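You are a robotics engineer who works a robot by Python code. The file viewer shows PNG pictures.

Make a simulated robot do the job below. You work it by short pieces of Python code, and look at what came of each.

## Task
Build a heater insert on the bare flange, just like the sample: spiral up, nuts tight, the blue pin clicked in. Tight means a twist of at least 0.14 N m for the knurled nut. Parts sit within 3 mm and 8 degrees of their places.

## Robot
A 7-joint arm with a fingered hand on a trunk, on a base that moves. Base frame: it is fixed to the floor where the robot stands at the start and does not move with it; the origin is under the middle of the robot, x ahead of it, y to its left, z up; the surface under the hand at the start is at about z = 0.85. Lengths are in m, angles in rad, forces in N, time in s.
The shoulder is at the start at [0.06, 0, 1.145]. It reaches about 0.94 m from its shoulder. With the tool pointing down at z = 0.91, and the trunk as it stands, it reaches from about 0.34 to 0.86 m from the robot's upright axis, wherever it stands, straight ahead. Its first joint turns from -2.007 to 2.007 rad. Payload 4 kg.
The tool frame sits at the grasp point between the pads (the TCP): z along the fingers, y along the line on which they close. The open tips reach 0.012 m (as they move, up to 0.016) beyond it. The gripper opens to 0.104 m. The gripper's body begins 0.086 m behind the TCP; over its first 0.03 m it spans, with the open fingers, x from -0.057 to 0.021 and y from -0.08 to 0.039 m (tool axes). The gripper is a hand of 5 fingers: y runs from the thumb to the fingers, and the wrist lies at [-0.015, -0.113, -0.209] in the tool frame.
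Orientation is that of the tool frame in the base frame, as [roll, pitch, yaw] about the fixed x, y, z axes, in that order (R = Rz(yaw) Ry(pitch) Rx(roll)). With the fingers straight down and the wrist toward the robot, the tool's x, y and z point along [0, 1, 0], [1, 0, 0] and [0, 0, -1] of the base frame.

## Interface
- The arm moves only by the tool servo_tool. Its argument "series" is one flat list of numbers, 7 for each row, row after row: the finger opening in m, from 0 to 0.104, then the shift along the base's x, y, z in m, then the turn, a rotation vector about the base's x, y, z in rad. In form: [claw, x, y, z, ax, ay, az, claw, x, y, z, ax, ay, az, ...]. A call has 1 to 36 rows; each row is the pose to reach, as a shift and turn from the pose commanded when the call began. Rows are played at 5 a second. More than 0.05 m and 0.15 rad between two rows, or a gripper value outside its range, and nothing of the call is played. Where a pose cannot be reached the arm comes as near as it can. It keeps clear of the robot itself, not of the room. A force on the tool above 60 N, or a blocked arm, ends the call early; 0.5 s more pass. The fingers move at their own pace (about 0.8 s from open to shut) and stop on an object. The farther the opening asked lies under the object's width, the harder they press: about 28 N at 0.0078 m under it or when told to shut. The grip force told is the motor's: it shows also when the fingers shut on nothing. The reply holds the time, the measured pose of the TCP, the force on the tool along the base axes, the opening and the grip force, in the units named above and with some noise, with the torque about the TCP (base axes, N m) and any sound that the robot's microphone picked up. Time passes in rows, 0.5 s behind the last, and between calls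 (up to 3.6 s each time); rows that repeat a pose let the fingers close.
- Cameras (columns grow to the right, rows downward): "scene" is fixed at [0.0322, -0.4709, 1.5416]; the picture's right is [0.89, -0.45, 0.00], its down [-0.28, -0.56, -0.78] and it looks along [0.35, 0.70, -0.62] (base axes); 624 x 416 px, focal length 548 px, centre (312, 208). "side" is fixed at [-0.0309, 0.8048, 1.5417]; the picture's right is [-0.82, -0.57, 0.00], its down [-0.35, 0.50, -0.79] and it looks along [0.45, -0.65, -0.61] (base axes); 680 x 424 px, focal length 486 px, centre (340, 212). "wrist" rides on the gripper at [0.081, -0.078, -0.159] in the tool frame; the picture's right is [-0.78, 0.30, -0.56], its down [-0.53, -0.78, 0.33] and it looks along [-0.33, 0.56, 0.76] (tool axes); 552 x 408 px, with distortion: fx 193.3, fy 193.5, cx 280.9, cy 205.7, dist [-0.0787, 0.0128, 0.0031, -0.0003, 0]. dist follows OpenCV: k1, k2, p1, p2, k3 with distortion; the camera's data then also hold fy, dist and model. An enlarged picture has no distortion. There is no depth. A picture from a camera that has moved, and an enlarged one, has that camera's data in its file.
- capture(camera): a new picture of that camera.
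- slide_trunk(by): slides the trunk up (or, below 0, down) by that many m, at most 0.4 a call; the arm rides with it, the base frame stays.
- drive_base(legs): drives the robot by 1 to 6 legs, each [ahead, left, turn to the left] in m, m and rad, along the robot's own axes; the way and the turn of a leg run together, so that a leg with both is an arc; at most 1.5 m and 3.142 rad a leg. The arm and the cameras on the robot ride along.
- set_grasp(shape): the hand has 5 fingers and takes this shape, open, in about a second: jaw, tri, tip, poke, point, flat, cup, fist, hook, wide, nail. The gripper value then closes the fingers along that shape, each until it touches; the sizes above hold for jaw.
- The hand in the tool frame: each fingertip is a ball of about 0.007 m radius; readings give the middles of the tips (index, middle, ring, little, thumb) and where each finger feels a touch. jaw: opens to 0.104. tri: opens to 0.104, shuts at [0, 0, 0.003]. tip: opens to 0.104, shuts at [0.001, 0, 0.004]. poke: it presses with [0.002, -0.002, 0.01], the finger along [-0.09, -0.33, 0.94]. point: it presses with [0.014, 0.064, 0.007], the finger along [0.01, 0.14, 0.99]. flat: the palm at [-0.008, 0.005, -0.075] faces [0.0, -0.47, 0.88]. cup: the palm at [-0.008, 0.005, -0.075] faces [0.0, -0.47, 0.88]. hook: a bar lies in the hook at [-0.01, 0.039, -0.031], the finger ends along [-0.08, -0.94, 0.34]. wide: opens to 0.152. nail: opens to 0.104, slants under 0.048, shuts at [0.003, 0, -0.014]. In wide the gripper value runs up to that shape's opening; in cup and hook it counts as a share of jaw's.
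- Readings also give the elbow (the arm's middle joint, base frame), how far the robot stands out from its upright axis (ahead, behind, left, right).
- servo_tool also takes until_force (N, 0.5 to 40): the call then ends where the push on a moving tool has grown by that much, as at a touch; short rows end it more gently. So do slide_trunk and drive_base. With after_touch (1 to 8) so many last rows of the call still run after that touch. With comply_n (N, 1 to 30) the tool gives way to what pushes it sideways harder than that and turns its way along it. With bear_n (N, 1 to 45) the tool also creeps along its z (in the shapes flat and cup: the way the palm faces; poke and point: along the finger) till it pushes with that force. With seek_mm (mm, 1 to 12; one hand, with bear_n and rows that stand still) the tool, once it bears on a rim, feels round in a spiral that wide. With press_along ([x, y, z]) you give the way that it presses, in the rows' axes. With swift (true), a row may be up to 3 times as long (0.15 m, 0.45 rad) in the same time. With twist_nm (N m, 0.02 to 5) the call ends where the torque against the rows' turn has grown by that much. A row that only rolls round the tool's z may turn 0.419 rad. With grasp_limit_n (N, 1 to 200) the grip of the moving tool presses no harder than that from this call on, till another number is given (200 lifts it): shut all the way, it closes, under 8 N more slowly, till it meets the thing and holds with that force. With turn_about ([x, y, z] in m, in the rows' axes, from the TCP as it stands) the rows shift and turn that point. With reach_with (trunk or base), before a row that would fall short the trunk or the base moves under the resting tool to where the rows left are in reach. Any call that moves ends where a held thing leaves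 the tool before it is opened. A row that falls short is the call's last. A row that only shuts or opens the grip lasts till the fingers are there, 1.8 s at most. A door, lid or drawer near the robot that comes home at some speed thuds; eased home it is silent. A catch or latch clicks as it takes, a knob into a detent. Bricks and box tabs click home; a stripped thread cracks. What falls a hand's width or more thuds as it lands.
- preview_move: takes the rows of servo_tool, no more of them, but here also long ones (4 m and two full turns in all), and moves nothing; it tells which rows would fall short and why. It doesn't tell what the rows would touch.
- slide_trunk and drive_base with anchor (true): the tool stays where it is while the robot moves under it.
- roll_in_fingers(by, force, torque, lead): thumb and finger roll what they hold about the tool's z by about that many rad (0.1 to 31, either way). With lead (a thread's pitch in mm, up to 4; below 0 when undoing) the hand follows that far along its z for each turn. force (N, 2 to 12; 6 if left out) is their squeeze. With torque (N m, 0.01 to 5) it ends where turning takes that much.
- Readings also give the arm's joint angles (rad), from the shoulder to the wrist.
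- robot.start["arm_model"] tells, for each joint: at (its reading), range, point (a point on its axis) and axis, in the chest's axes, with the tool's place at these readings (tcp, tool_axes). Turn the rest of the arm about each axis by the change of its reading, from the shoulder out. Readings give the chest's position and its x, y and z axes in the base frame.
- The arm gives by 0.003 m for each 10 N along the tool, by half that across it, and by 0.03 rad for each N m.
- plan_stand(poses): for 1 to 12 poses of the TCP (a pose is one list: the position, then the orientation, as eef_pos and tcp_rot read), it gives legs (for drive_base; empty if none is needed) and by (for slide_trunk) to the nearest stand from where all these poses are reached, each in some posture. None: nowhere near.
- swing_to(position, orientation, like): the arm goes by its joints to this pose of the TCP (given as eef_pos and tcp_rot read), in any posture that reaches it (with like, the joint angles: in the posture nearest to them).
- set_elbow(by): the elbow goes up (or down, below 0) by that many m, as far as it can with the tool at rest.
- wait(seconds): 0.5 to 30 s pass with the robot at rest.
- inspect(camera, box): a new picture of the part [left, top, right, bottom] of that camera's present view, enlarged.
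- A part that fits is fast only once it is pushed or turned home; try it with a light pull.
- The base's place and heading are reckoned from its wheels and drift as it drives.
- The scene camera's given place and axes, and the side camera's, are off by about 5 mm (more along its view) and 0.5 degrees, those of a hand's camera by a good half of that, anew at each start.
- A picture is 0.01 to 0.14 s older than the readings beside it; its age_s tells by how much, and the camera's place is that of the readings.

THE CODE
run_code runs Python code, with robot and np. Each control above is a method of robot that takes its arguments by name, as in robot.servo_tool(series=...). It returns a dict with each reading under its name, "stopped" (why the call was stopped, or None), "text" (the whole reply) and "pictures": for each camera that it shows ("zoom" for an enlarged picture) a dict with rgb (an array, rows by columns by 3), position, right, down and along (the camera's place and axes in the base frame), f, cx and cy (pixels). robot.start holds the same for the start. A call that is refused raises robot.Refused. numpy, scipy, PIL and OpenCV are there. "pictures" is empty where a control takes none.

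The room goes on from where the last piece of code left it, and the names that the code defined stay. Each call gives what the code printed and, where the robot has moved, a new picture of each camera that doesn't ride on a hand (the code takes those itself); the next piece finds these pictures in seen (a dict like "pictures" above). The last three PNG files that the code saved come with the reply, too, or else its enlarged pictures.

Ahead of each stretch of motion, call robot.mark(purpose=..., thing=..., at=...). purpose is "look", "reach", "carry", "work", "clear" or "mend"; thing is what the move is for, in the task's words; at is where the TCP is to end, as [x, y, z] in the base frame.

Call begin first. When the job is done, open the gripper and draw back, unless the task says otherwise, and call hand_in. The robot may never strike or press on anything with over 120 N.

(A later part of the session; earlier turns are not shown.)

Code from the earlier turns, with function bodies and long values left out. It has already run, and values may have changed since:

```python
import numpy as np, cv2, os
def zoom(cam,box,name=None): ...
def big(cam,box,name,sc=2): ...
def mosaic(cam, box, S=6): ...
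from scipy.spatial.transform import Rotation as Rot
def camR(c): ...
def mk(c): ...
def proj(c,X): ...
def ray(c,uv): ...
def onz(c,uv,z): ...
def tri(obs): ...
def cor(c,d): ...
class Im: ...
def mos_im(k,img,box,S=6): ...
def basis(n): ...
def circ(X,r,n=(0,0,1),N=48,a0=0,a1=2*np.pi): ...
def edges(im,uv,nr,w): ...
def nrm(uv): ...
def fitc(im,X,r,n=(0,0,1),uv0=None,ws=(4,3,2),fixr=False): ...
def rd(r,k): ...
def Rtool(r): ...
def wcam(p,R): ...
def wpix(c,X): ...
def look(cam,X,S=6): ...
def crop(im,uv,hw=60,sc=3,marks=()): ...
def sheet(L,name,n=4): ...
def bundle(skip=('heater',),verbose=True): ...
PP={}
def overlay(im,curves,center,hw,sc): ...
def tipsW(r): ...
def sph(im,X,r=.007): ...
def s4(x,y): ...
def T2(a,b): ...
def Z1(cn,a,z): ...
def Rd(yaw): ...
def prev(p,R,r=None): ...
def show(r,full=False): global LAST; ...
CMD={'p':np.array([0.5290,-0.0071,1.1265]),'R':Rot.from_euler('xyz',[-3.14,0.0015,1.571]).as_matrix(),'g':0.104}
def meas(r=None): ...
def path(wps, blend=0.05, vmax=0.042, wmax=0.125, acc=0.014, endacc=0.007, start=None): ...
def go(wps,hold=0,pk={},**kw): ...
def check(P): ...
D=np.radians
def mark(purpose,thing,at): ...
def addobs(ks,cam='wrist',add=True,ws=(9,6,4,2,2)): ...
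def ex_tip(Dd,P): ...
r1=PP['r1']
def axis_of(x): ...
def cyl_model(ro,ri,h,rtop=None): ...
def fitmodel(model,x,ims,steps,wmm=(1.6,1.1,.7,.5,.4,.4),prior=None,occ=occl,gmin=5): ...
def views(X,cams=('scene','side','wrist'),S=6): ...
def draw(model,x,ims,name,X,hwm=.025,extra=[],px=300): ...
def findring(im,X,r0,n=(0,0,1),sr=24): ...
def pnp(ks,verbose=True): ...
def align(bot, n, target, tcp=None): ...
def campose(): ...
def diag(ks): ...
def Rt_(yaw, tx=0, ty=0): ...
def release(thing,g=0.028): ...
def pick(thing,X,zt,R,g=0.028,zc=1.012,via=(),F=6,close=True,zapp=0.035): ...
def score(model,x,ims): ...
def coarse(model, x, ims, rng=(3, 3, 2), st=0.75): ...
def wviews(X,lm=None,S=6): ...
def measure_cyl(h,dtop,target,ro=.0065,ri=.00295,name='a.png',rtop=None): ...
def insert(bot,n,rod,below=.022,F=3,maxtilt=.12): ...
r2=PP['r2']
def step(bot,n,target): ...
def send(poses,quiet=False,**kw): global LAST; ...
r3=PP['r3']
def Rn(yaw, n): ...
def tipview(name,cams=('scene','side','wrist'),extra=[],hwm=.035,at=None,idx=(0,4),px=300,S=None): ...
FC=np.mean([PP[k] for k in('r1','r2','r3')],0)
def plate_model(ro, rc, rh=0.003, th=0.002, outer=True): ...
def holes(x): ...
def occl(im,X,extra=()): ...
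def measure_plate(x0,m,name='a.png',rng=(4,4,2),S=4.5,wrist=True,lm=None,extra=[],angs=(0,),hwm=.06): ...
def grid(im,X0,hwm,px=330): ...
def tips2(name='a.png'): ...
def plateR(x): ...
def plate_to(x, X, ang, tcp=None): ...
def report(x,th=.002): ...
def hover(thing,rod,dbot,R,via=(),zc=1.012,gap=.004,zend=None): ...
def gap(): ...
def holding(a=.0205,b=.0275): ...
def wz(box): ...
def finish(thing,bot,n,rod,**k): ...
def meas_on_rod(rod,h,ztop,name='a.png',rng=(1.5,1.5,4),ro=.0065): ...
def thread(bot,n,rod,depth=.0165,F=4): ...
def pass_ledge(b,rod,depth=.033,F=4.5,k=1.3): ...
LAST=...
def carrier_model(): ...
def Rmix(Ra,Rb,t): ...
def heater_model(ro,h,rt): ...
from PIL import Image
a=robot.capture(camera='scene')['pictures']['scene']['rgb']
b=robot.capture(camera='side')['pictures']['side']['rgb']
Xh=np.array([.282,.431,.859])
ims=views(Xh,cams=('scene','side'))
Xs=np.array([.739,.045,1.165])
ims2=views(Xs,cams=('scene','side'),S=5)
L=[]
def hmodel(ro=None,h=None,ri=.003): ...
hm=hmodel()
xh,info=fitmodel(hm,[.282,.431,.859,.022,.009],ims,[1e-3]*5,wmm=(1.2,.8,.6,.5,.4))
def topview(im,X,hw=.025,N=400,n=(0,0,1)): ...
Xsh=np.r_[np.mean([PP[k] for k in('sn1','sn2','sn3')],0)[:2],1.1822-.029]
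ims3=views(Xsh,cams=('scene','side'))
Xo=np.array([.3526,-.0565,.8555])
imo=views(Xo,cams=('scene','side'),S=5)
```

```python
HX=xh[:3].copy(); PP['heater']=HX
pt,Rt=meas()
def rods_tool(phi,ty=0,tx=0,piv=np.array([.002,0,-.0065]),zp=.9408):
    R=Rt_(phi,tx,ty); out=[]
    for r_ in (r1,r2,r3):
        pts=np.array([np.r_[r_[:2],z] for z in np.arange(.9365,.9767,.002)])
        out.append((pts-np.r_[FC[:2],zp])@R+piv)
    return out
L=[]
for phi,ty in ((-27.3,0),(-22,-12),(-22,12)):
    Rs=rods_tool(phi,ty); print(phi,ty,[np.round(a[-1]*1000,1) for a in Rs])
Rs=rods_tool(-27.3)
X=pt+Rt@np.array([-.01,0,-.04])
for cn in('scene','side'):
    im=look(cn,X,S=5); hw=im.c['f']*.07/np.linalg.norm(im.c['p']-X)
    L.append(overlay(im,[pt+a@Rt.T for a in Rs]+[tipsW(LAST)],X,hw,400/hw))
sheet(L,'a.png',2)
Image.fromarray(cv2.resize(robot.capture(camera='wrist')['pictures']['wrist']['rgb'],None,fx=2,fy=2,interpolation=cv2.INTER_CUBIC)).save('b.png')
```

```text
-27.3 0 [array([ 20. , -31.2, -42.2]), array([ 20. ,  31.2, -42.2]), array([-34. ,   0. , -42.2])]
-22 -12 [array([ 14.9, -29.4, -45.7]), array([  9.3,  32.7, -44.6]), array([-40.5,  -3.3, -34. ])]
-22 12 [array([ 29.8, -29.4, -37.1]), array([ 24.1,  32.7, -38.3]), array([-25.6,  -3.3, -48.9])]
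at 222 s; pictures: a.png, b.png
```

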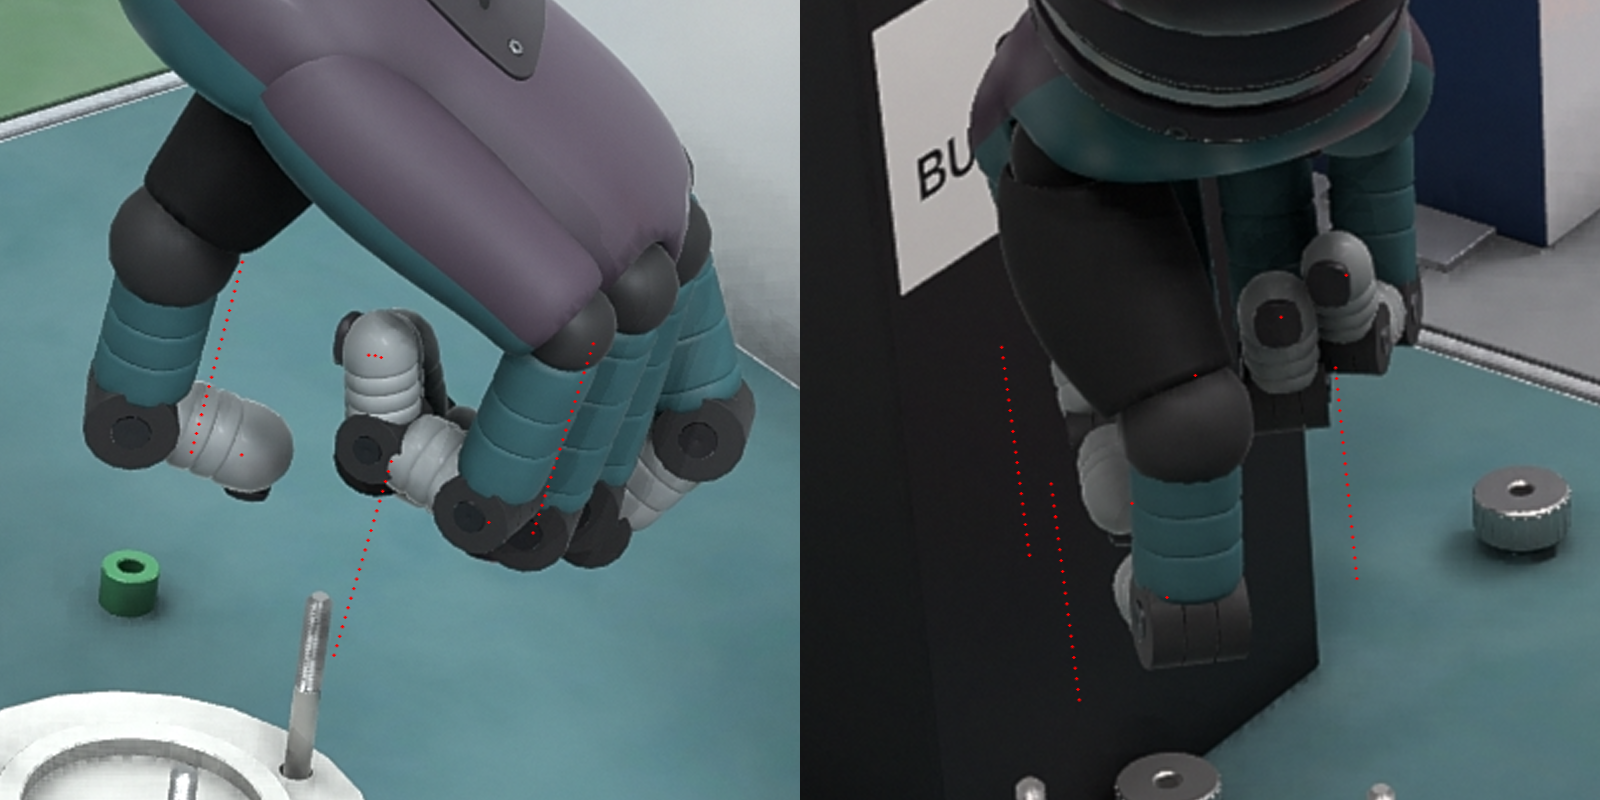

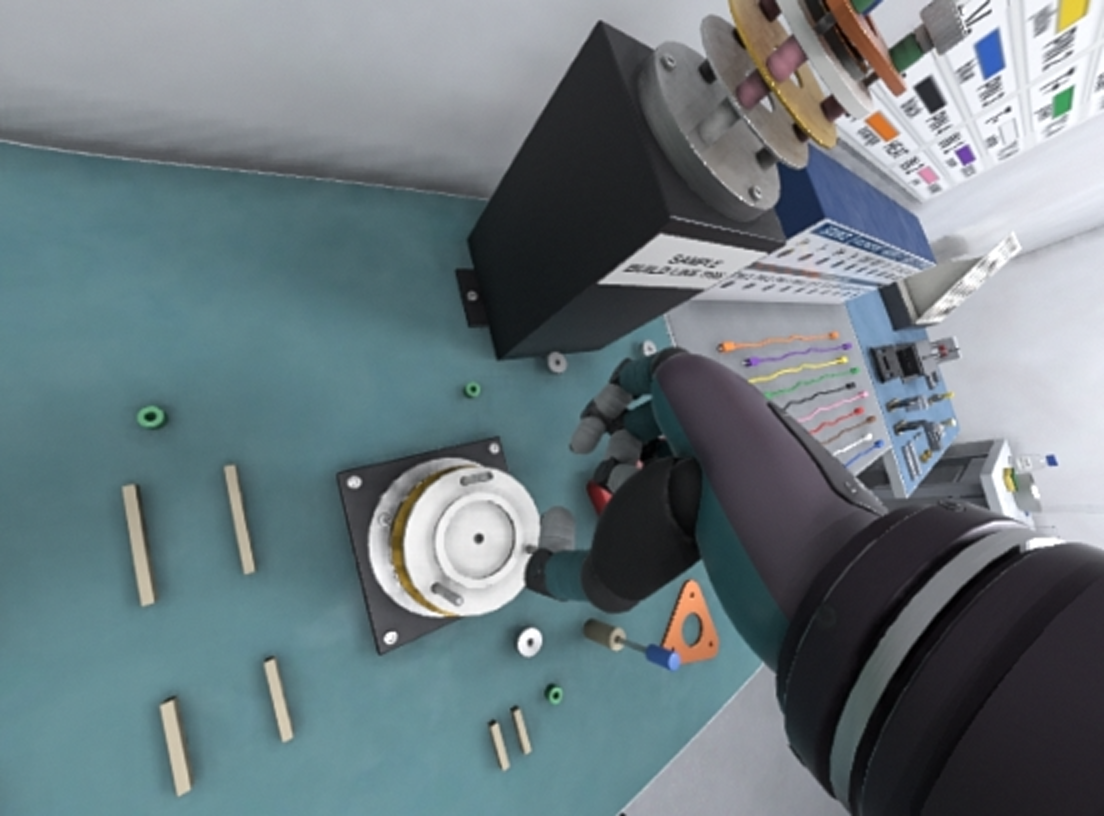

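```python
PIV=np.array([.002,-.0007,-.0065])
Rh=Rt_(-11,0,-12)
def tcp_for(X,R,piv=PIV): return np.asarray(X)-R@piv
ph=tcp_for(np.r_[HX[:2],.8503+.0045],Rh)
P=path([([.50,.225,1.008],None,.04),(ph+[0,0,.07],Rh,.052),(ph+[0,0,.008],Rh,.052)],blend=[.04,.045])
t=check(P); print(t,len(P))
if 'every row' in t:
    mark('reach','heater',ph); send(P+[P[-1]]); print(gap()); tips2('a.png'); print(tipsW(LAST)[[0,4]],LAST['text'])
```

```text
every row is in reach 15
time_s: 224.9 | eef_pos: [0.2794, 0.4282, 0.8556] | tcp_rot: [-3.141, 0.214, 1.381] | wrist_force: [0.2, -0.3, 0.2] | wrist_torque: [-0.03, -0.01, -0.02] | gripper_width: 0.0514 | grasp_force: 0.1 | fingertips: [[0.0013, 0.0334, -0.0111], [-0.0091, -0.005, -0.0467], [-0.0246, -0.0069, -0.0557], [-0.0362, -0.0086, -0.0622], [0.0002, -0.034, -0.0125]] | joints allow a turn about the tool's z of: [1.92, -1.396]
0.06742351221940311
[[0.3129 0.4255 0.8662]
 [0.2466 0.4374 0.8678]] time_s: 224.9
eef_pos: [0.2794, 0.4282, 0.8556]
tcp_rot: [-3.141, 0.214, 1.381]
wrist_force: [0.2, -0.3, 0.2]
wrist_torque: [-0.03, -0.01, -0.02]
gripper_width: 0.0514
grasp_force: 0.1
shape: nail
fingertips: [[0.0013, 0.0334, -0.0111], [-0.0091, -0.005, -0.0467], [-0.0246, -0.0069, -0.0557], [-0.0362, -0.0086, -0.0622], [0.0002, -0.034, -0.0125]]
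joint angles: [-1.023, 1.012, 0.445, 1.567, -1.164, 1.21, 2.213]
elbow: [0.2163, 0.2549, 1.3316]
joints allow a turn about the tool's z of: [1.92, -1.396]
trunk travel left (down, up): [-0.728, 0.262]
robot x, y, heading: [0.0024, 0.0024, -0.002]
stands out: [0.351, 0.276, 0.54, 0.276]
chest position: [0.0007, 0.0038, 1.1472]
chest axes: [[1.0, 0.0, -0.0008], [0.0, 1.0, -0.0024], [0.0008, 0.0024, 1.0]]
at 225 s; pictures: scene, side, a.png
```

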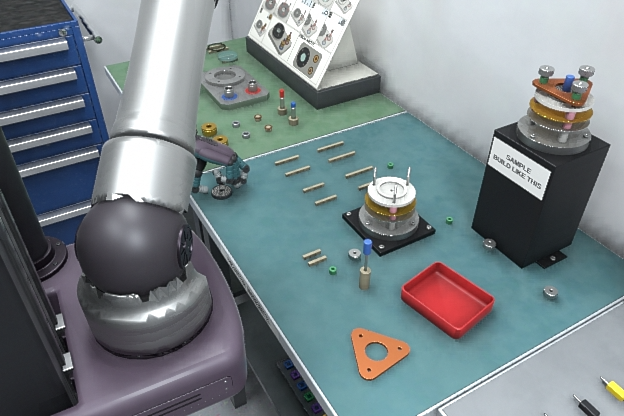

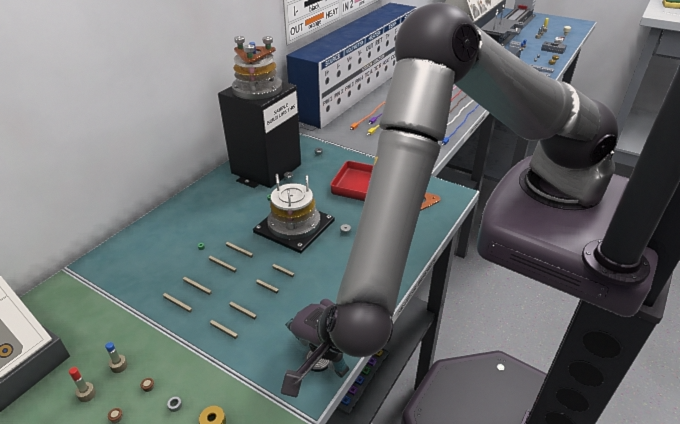

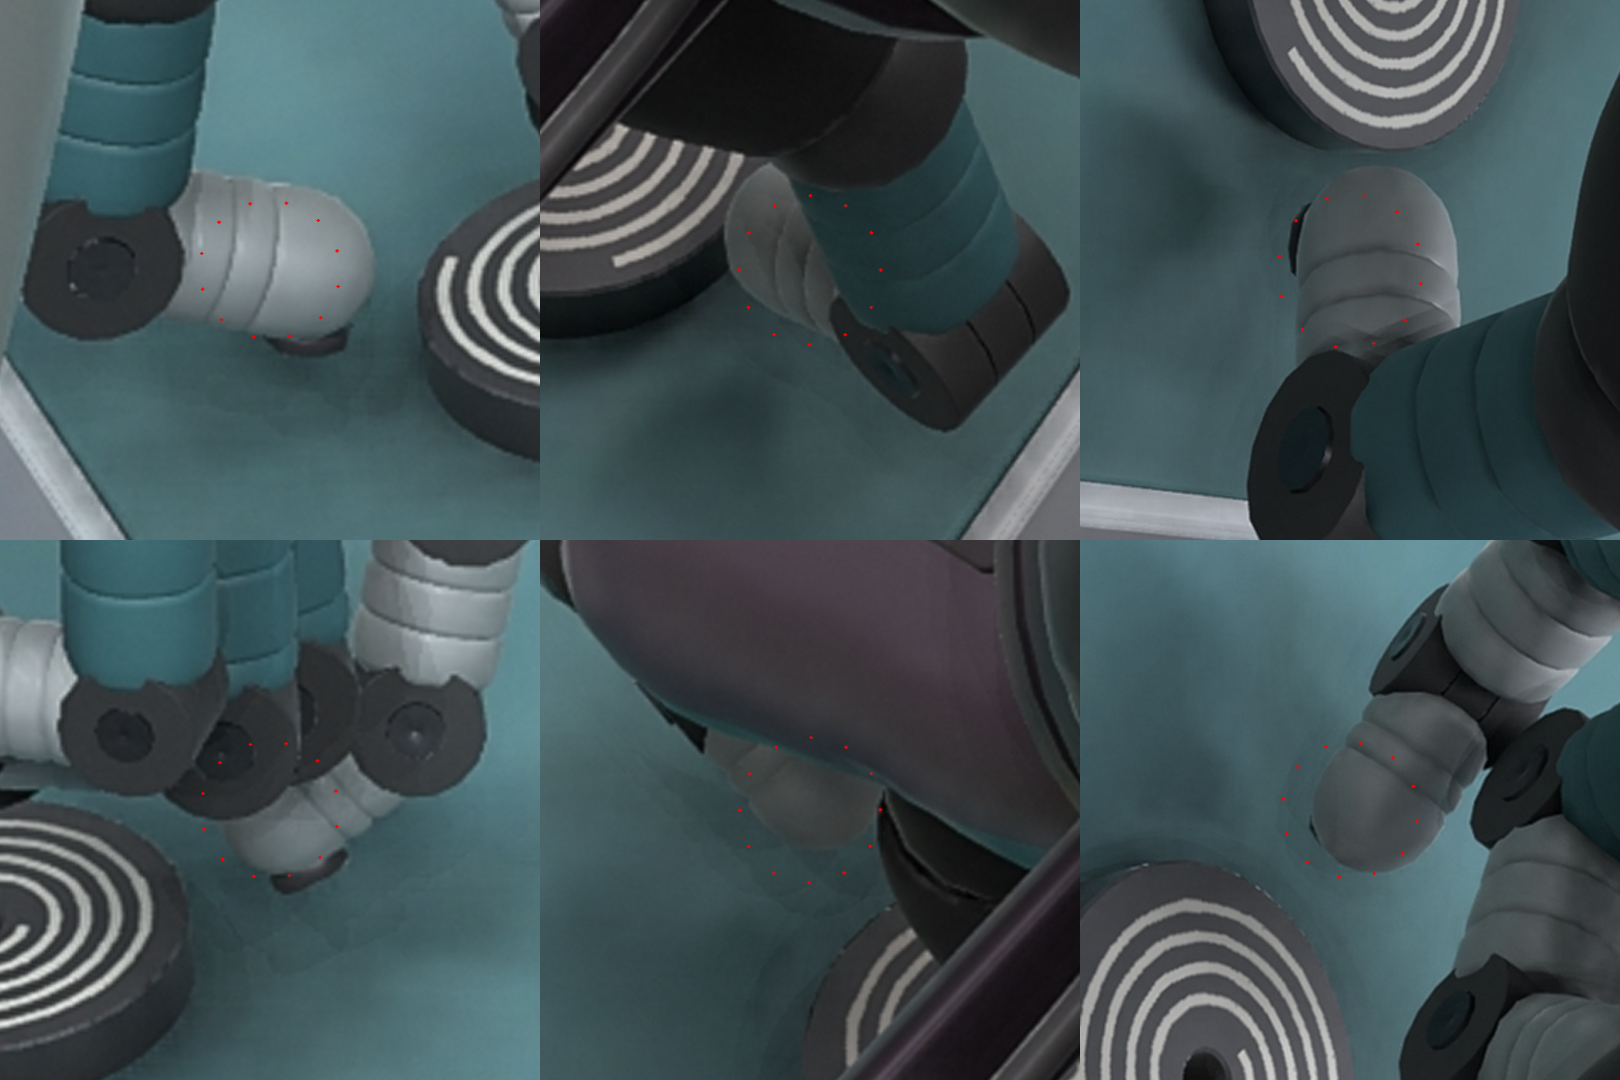

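```python
def tip_tri(i,pa,pb,px=270,hwm=.028):
    T=tipsW(LAST); obs=[]
    for cn,q in (('scene',pa),('side',pb)):
        im=look(cn,T[i]); hw=im.c['f']*hwm/np.linalg.norm(im.c['p']-T[i]); obs.append((im.c,proj(im.c,T[i])+(np.array(q)-px)*hw/px))
    X,e=tri(obs); print(i,'real',X,'minus reading mm',np.round((X-T[i])*1000,2),np.round(np.array(e)*1000,2)); return X
th=tip_tri(4,(297,262),(803-540,241)); ix=tip_tri(0,(283,812-540),(815-540,783-540))
Rz0=Rt_(-11)
for nme,X in(('thumb',th),('index',ix)): print(nme,np.round((X-HX)@Rz0*1000,2))
# wrist picture: register on the heater, then see where the tips are
imw=look('wrist',HX,S=3.2); 
uv,rr,e=fitc(imw,HX,.0218,ws=(25,15,8,4,3),fixr=True); off=uv-proj(imw.c,HX); print(off,e)
hw=imw.c['f']*.055/np.linalg.norm(imw.c['p']-HX)
Image.fromarray(crop(imw,uv,hw,450/hw,[proj(imw.c,c_)+off for c_ in(circ(HX,.0218),sph(imw,th,.008),sph(imw,ix,.0068))])).save('a.png')
```

```text
4 real [0.2488 0.4357 0.869 ] minus reading mm [ 2.25 -1.67  1.2 ] [0.23 0.23]
0 real [0.3137 0.4232 0.8672] minus reading mm [ 0.84 -2.21  1.06] [0.21 0.21]
thumb [ -1.75 -33.47 -10.72]
index [-1.63 32.64 -8.95]
[-0.9705 -9.3969] 1.1654811258717888
at 225 s; pictures: a.png
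```

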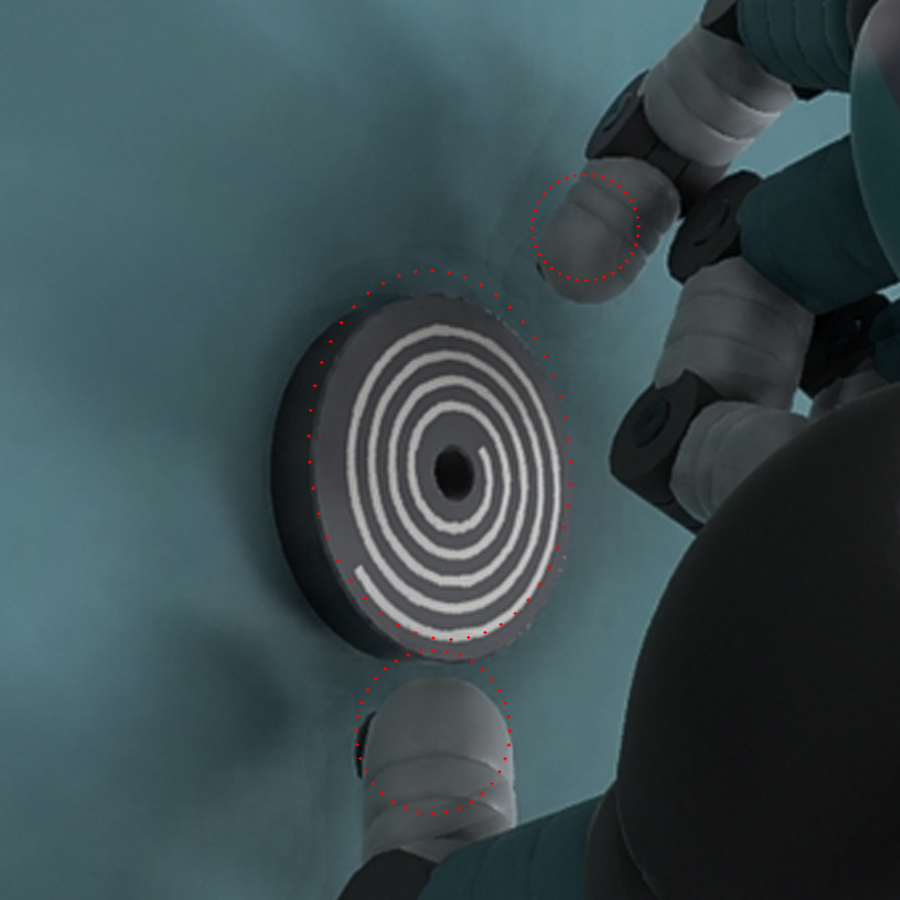

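```python
p1=CMD['p']+Rz0@np.array([.0018,.0004,.0085]); R=CMD['R']; p0=CMD['p'].copy()
mark('reach','heater',p1)
r=send([(p0+(p1-p0)*[.8,.8,.35],R,.052),(p0+(p1-p0)*[1,1,.8],R,.052),(p1,R,.052),(p1,R,.052),(p1,R,0.0),(p1,R,0.0)],grasp_limit_n=8)
print(gap())
if not r['stopped'] and .052<gap()<.061:
    mark('carry','heater',[FC[0],FC[1],.935])
    send([(p1+[0,0,dz],R,0) for dz in(.001,.003,.007,.013,.02)]); print(gap())
mH=hmodel(.0218,.0077)
Xn=HX+(CMD['p']-p1); ims=views(Xn,cams=('scene','side'))+[look('wrist',Xn,S=3.2)]
draw(mH,np.r_[Xn,0,0],ims,'a.png',Xn,hwm=.045,px=280)
```

```text
time_s: 228.0 | eef_pos: [0.2816, 0.4274, 0.8474] | tcp_rot: [-3.14, 0.214, 1.383] | wrist_force: [0.1, -0.7, 1.9] | mean force: [-0.08, -0.15, 0.74] | wrist_torque: [0.0, 0.06, 0.0] | gripper_width: 0.0355 | grasp_force: 8.0 | fingertips: [[0.002, 0.024, -0.0136], [-0.0094, -0.0023, -0.0574], [-0.0246, -0.0058, -0.064], [-0.0362, -0.0059, -0.0699], [0.0008, -0.027, -0.0148]] | touch: [[0.0001, 0.0199, -0.0095], -, -, -, [-0.0009, -0.0208, -0.0073]] | joints allow a turn about the tool's z of: [1.745, -1.396]
0.05102822748244348
at 228 s; pictures: scene, side, a.png
```

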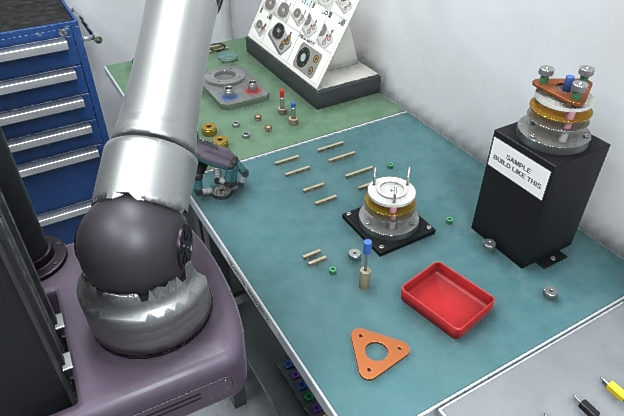

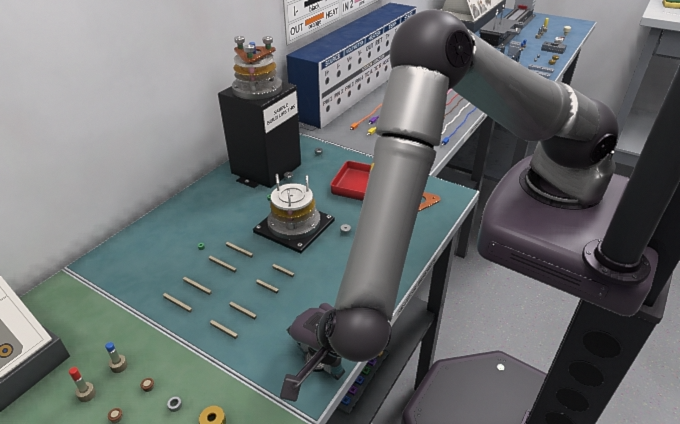

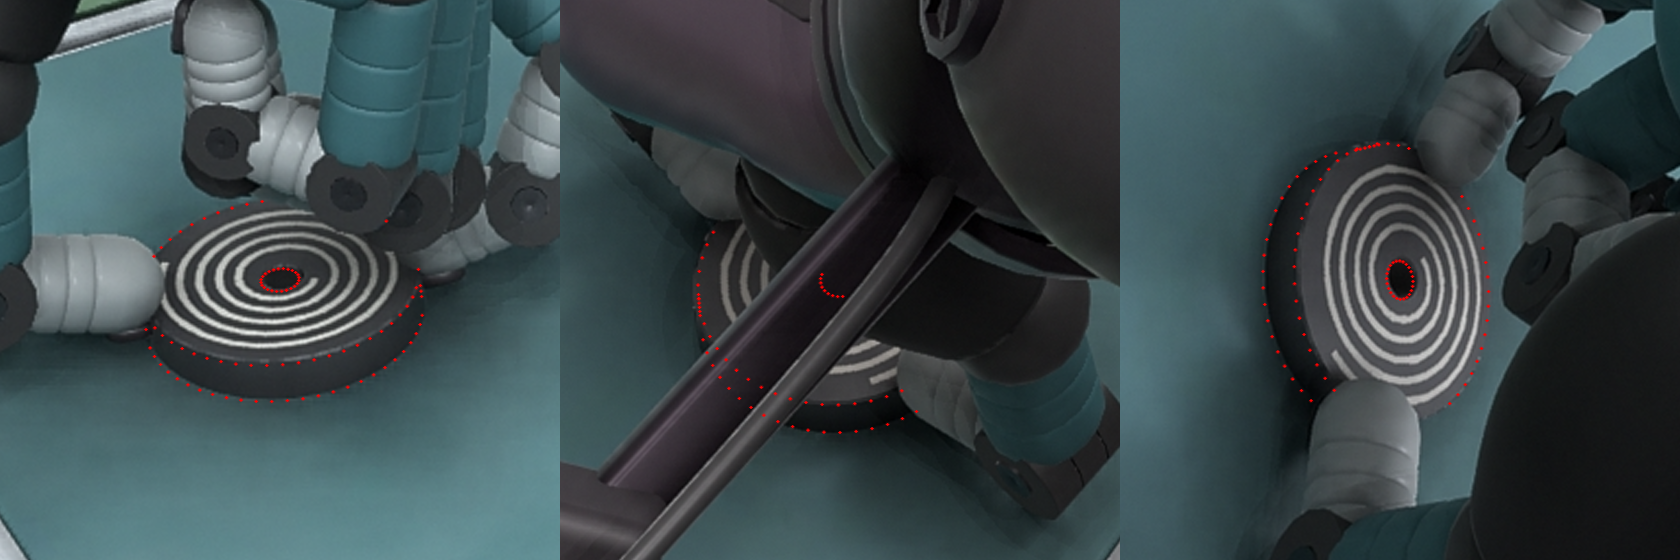

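```python
p1=CMD['p']+[0,0,-.0027]; R=CMD['R']; p0=CMD['p'].copy()
mark('mend','heater',p1)
r=send([(p0,R,.046),(p1,R,.046),(p1,R,.046),(p1,R,0.0),(p1,R,0.0)],grasp_limit_n=8)
print(gap())
ims=views(HX,cams=('scene','side'))+[look('wrist',HX,S=3.2)]
draw(mH,np.r_[HX,0,0],ims,'a.png',HX,hwm=.045,px=280)
```

```text
time_s: 230.4 | eef_pos: [0.2814, 0.4285, 0.844] | tcp_rot: [-3.139, 0.212, 1.38] | wrist_force: [1.7, -0.5, 2.2] | mean force: [0.52, -0.45, 2.43] | wrist_torque: [0.04, -0.05, 0.01] | gripper_width: 0.0371 | grasp_force: 4.4 | fingertips: [[0.0025, 0.0255, -0.0145], [-0.0095, -0.0034, -0.0511], [-0.0251, -0.0068, -0.0588], [-0.0358, -0.0082, -0.0647], [0.0013, -0.0269, -0.0158]] | touch: [[0.0032, 0.0193, -0.0129], -, -, -, [0.0009, -0.0207, -0.0116]] | joints allow a turn about the tool's z of: [1.745, -1.396]
0.05242985790558659
at 230 s; pictures: scene, side, a.png
```

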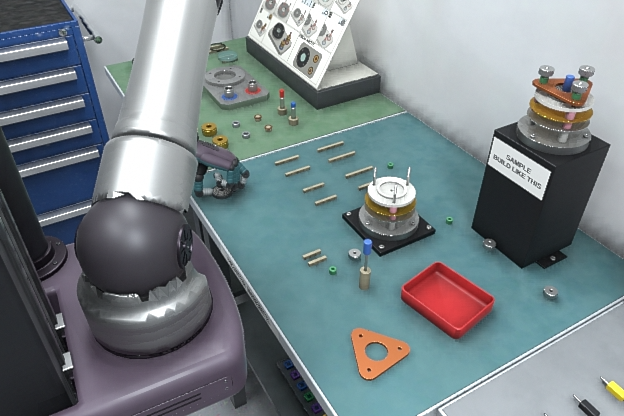

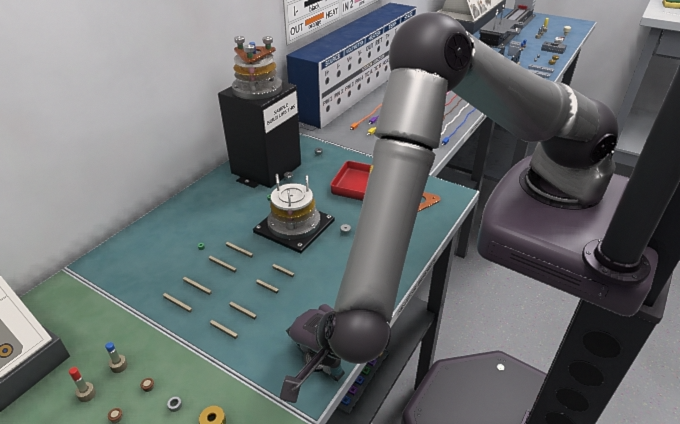

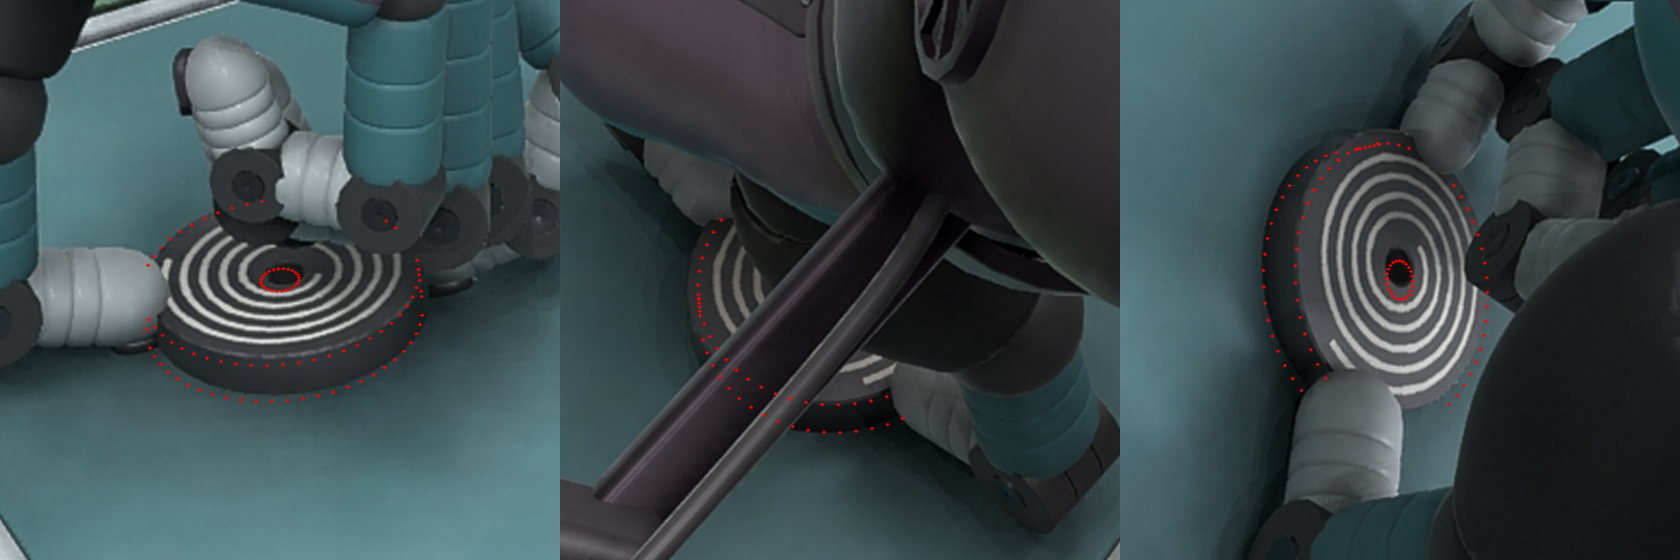

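```python
p1=CMD['p'].copy(); R=CMD['R']
mark('carry','heater',[FC[0],FC[1],.932])
send([(p1+[0,0,dz],R,0) for dz in(.001,.003,.006,.011,.017,.022)]); print(gap())
def meas_heater(Xn,name='a.png',rng=(4,4,3),wrist=False,extra=[]):
    ims=views(Xn,cams=('scene','side'))
    x=coarse(mH,np.r_[Xn,0,0],ims,rng,.75); best=None
    for tl in ((0,0),(.08,0),(-.08,0),(0,.08),(0,-.08)):
        x1,info=fitmodel(mH,np.r_[x[:3],tl],ims,[1e-3]*3+[.04]*2,wmm=(1.6,1.1,.7,.5,.4,.4)); sc=score(mH,x1,ims)
        if best is None or sc>best[0]: best=(sc,x1,info)
    _,x,info=best; print('heater',x[:3],'tilt',np.round(np.degrees(x[3:]),2),info)
    iw=look('wrist',Xn,S=3.2)
    draw(mH,x,ims+[iw],name,x[:3],hwm=.045,px=280,extra=extra); return x
xh=meas_heater(HX+[.001,.001,.021])
```

```text
time_s: 232.0 | eef_pos: [0.2831, 0.4296, 0.8645] | tcp_rot: [-3.139, 0.214, 1.381] | wrist_force: [0.2, 0.1, -0.3] | wrist_torque: [-0.02, 0.0, 0.0] | gripper_width: 0.0357 | grasp_force: 3.8 | fingertips: [[0.0007, 0.0245, -0.0126], [-0.0089, -0.0039, -0.0557], [-0.0249, -0.0052, -0.0621], [-0.0368, -0.0064, -0.0689], [0.001, -0.0267, -0.0148]] | touch: [[0.0013, 0.0202, -0.0126], -, -, -, [0.0002, -0.0213, -0.0116]] | joints allow a turn about the tool's z of: [1.92, -4.712]
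0.05124812191680784
heater [0.2843 0.4322 0.8783] tilt [1.88 0.79] {'med': 0.083, 'n': 117, 'sd': array([0.05, 0.07, 0.07, 5.6 , 3.47])}
at 232 s; pictures: scene, side, a.png
```

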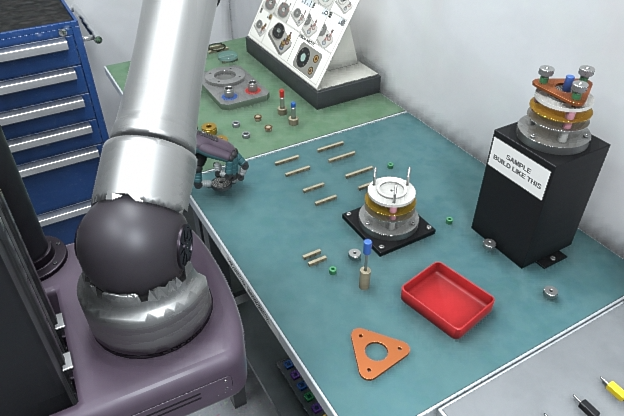

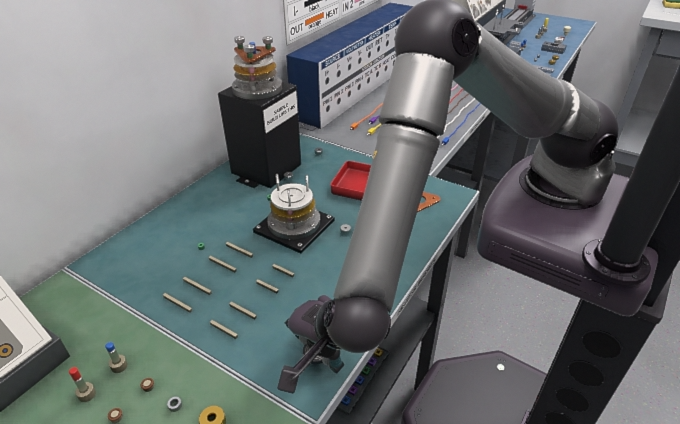

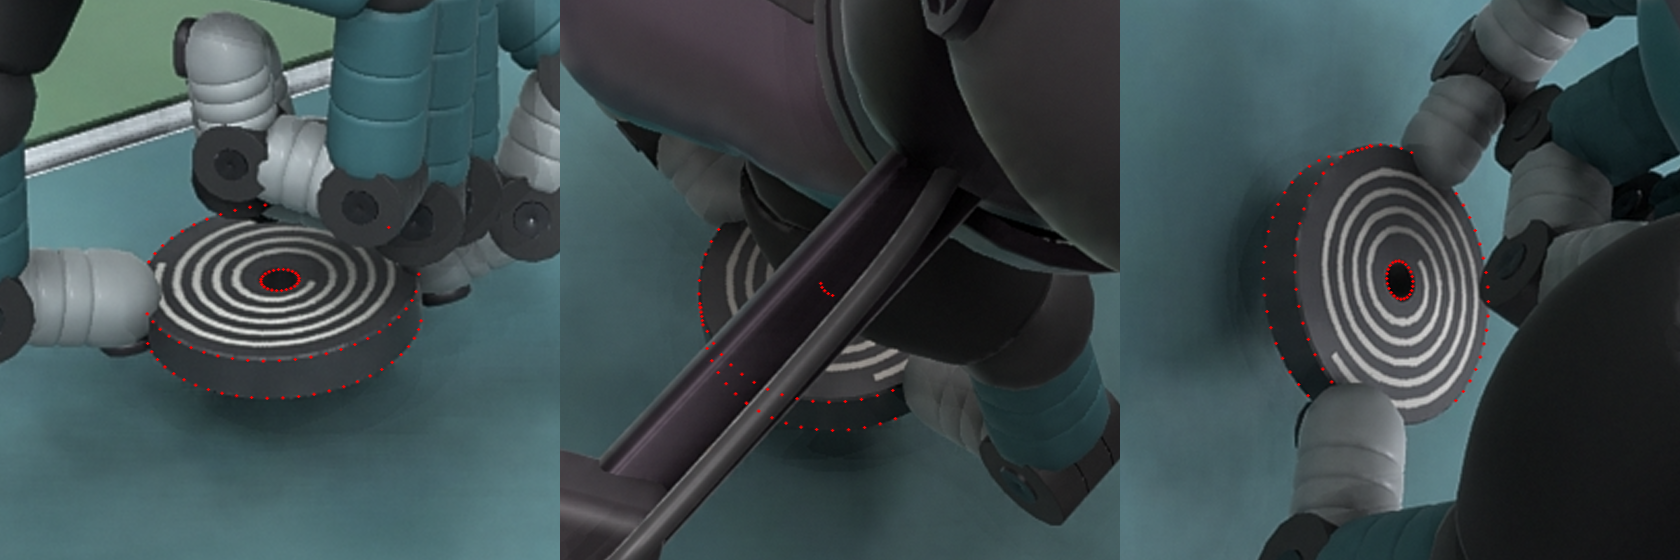

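```python
CC=np.array([.5328,.1857,.9365])
def heater_to(x,X,dyaw=0,level=1.):
    n=axis_of(x); Rr=Rot.from_euler('z',D(dyaw)).as_matrix()@Rot.from_rotvec(level*np.cross(n,[0,0,1.])).as_matrix(); tcp=meas()[0]
    return X+Rr@(tcp-x[:3])+(CMD['p']-tcp),Rr@CMD['R']
pe,Re=heater_to(xh,np.r_[CC[:2],.9545],-16.3)
p0=CMD['p'].copy()
P=path([(p0+[.02,-.02,.10],None,0),(pe+[-.03,.03,.052],Re,0),(pe+[0,0,.05],Re,0),(pe,Re,0)],blend=[.06,.02,.018],vmax=.026,acc=.005,endacc=.004)
t=check(P); print(t,len(P)); print(np.round([p[0]-pe for p in P[-12:]],4))
if 'every row' in t:
    mark('carry','heater',pe-[0,0,.007]); r=send(P+[P[-1]]); print(gap())
    xh=meas_heater(np.r_[CC[:2],.9545],extra=[circ(CC+[0,0,.004],.0225,N=24)]); print((xh[:3]-CC)*1000)
```

```text
every row is in reach 23
[[-0.1158  0.1147  0.0398]
 [-0.0974  0.0966  0.0424]
 [-0.079   0.0784  0.045 ]
 [-0.0606  0.0602  0.0477]
 [-0.0422  0.0421  0.0503]
 [-0.0239  0.0239  0.0514]
 [-0.0078  0.0078  0.0497]
 [-0.0002  0.0002  0.0357]
 [ 0.      0.      0.0208]
 [ 0.      0.      0.0099]
 [ 0.      0.      0.003 ]
 [ 0.      0.      0.    ]]
time_s: 237.0 | eef_pos: [0.529, 0.1843, 0.9416] | tcp_rot: [3.114, 0.194, 1.09] | wrist_force: [-0.6, 0.3, -0.5] | wrist_torque: [0.0, 0.0, -0.03] | gripper_width: 0.0357 | grasp_force: 3.4 | fingertips: [[0.0007, 0.0245, -0.0126], [-0.0089, -0.0039, -0.0557], [-0.0249, -0.0052, -0.0621], [-0.0368, -0.0064, -0.0689], [0.001, -0.0267, -0.0148]] | touch: [[0.0023, 0.0201, -0.0129], -, -, -, [-0.0001, -0.0206, -0.0117]] | joints allow a turn about the tool's z of: [2.269, -4.189]
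0.05124812191680784
heater [0.5294 0.1829 0.9585] tilt [-0.42  0.47] {'med': 0.125, 'n': 98, 'sd': array([0.07, 0.08, 0.08, 6.45, 4.19])}
[-3.369  -2.8365 21.9931]
at 237 s; pictures: scene, side, a.png
```

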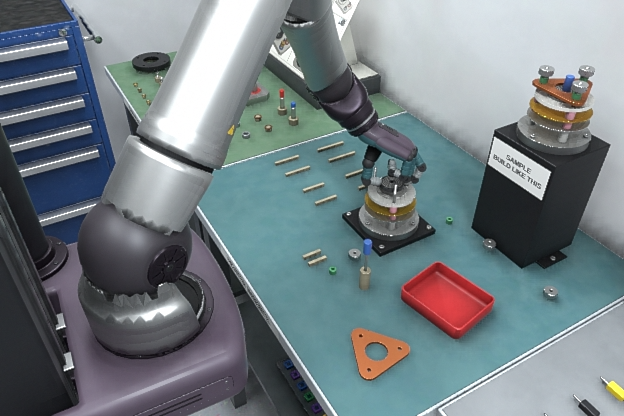

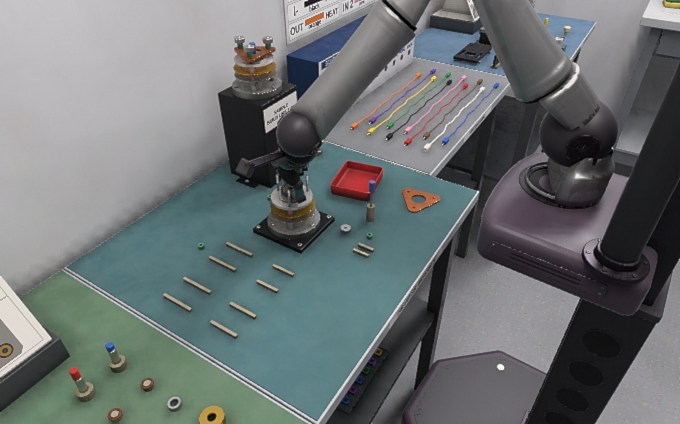

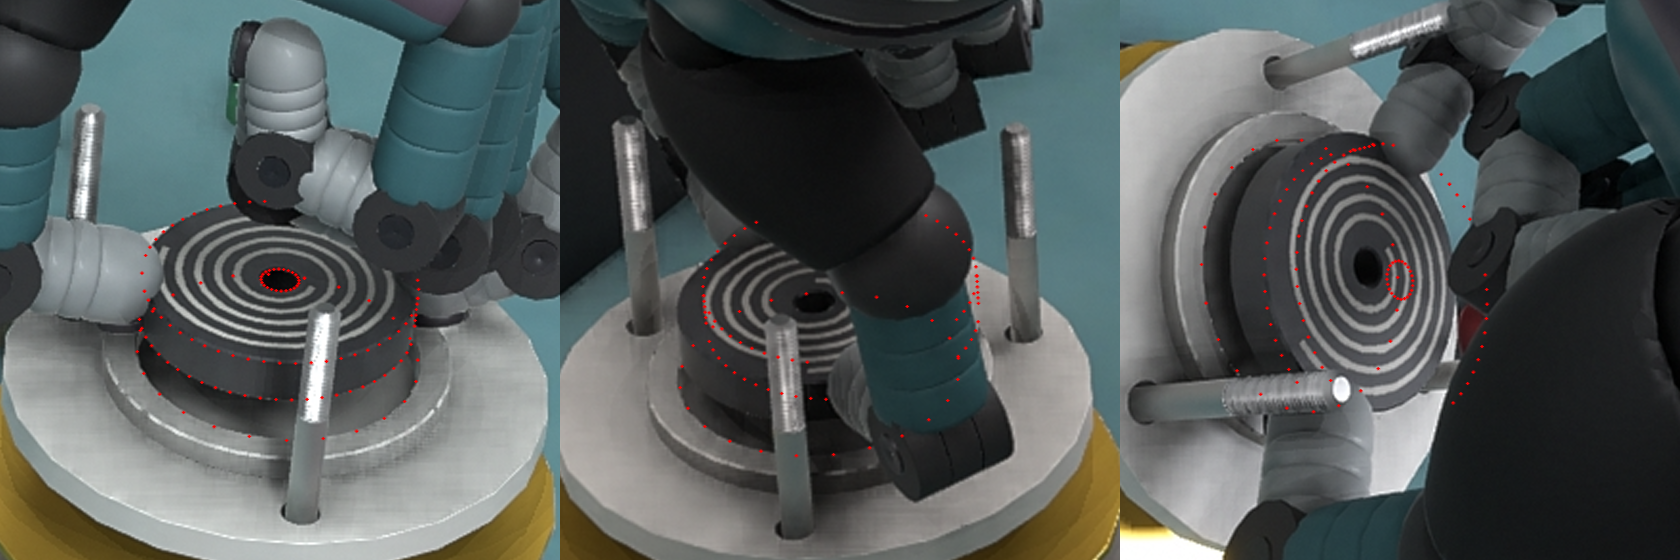

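```python
Xc=xh[:3]; ims=views(Xc,cams=('scene','side'))
obs=[]
for im,q in zip(ims,((279.5,279.5),(251,301.5))):
    hw=im.c['f']*.045/np.linalg.norm(im.c['p']-Xc); obs.append((im.c,proj(im.c,Xc)+(np.array(q)-279.5)*hw/280))
X1,e=tri(obs); print((X1-CC)*1000,e)
def occ_side(im,X):
    if im.name=='scene': return occl(im,X)
    u=proj(im.c,X)-proj(im.c,X1); k=im.c['f']/np.linalg.norm(im.c['p']-X1)*1e-3; u/=k
    return (u[:,0]>3.5)|(u[:,1]<-7-0.0*u[:,0])
xh,info=fitmodel(mH,np.r_[X1,0,0],ims,[1e-3]*3+[.04]*2,wmm=(.8,.6,.5,.4,.4),occ=occ_side); print((xh[:3]-CC)*1000,np.degrees(xh[3:]),info)
L=[]
for im in ims:
    hw=im.c['f']*.035/np.linalg.norm(im.c['p']-Xc); L.append(overlay(im,[mH(xh,im)[0],circ(CC+[0,0,.004],.0225,N=36)],xh[:3]-[0,0,.006],hw,400/hw))
sheet(L,'a.png',2)
```

```text
[-0.3996  0.9692 18.6421] [np.float64(7.879876720651703e-05), np.float64(7.879876720656614e-05)]
[-0.6735  0.7732 18.6468] [0.3048 0.1258] {'med': 0.083, 'n': 120, 'sd': array([0.06, 0.06, 0.06, 5.55, 4.24])}
at 237 s; pictures: a.png
```

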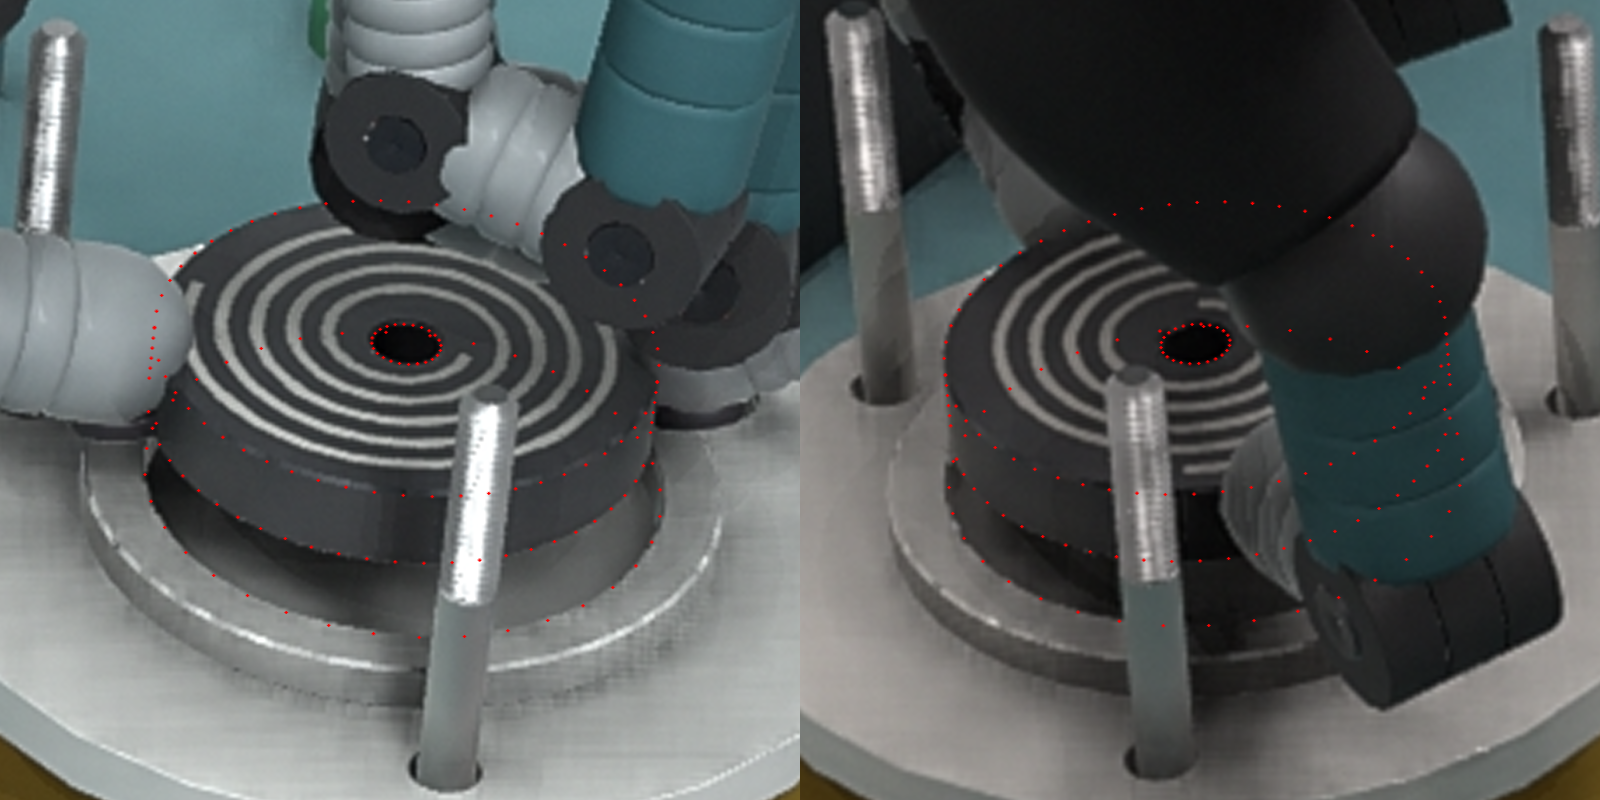

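```python
p0=CMD['p'].copy(); R=CMD['R']; d=np.r_[(CC-xh[:3])[:2],0]
r=send([(p0+d-[0,0,dz],R,0) for dz in(.0015,.0035,.0052,.0064,.0072,.008,.0087)],until_force=2.5); print(r['stopped'],gap())
def meas_h2(X1,name='a.png'):
    ims=views(X1,cams=('scene','side'))
    def oc(im,X):
        if im.name=='scene': return occl(im,X)
        u=proj(im.c,X)-proj(im.c,X1); k=im.c['f']/np.linalg.norm(im.c['p']-X1)*1e-3; u/=k
        return (u[:,0]>3.5)|(u[:,1]<-7)
    x,info=fitmodel(mH,np.r_[X1,0,0],ims,[1e-3]*3+[.04]*2,wmm=(1.4,1.1,.8,.6,.5,.4,.4),occ=oc); print((x[:3]-CC)*1000,np.degrees(x[3:]),info)
    L=[]
    for im in ims:
        hw=im.c['f']*.035/np.linalg.norm(im.c['p']-X1); L.append(overlay(im,[mH(x,im)[0][::2]],X1-[0,0,.004],hw,400/hw))
    sheet(L,name,2); return x
xh=meas_h2(xh[:3]+CMD['p']-p0)
```

```text
time_s: 239.0 | eef_pos: [0.5327, 0.1827, 0.9357] | tcp_rot: [3.114, 0.194, 1.09] | wrist_force: [-0.6, -0.6, 1.2] | wrist_torque: [-0.01, 0.03, 0.01] | gripper_width: 0.036 | grasp_force: 5.3 | fingertips: [[0.0021, 0.0239, -0.0142], [-0.0089, -0.0033, -0.0567], [-0.0246, -0.0057, -0.0636], [-0.0365, -0.0062, -0.0685], [0.001, -0.0271, -0.0141]] | touch: [[0.0024, 0.0199, -0.0141], -, -, -, [0.0016, -0.022, -0.0118]] | joints allow a turn about the tool's z of: [2.269, -4.189] | stopped in row 7: the force on the tool changed by as much as was asked; the commanded pose now lies on the row's line, as far along as the tool got
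stopped in row 7: the force on the tool changed by as much as was asked; the commanded pose now lies on the row's line, as far along as the tool got 0.05101195938209
[ 0.9898 -0.0584 11.4626] [-1.935  -1.4337] {'med': 0.196, 'n': 71, 'sd': array([0.07, 0.07, 0.08, 8.08, 4.89])}
at 239 s; pictures: scene, side, a.png
```

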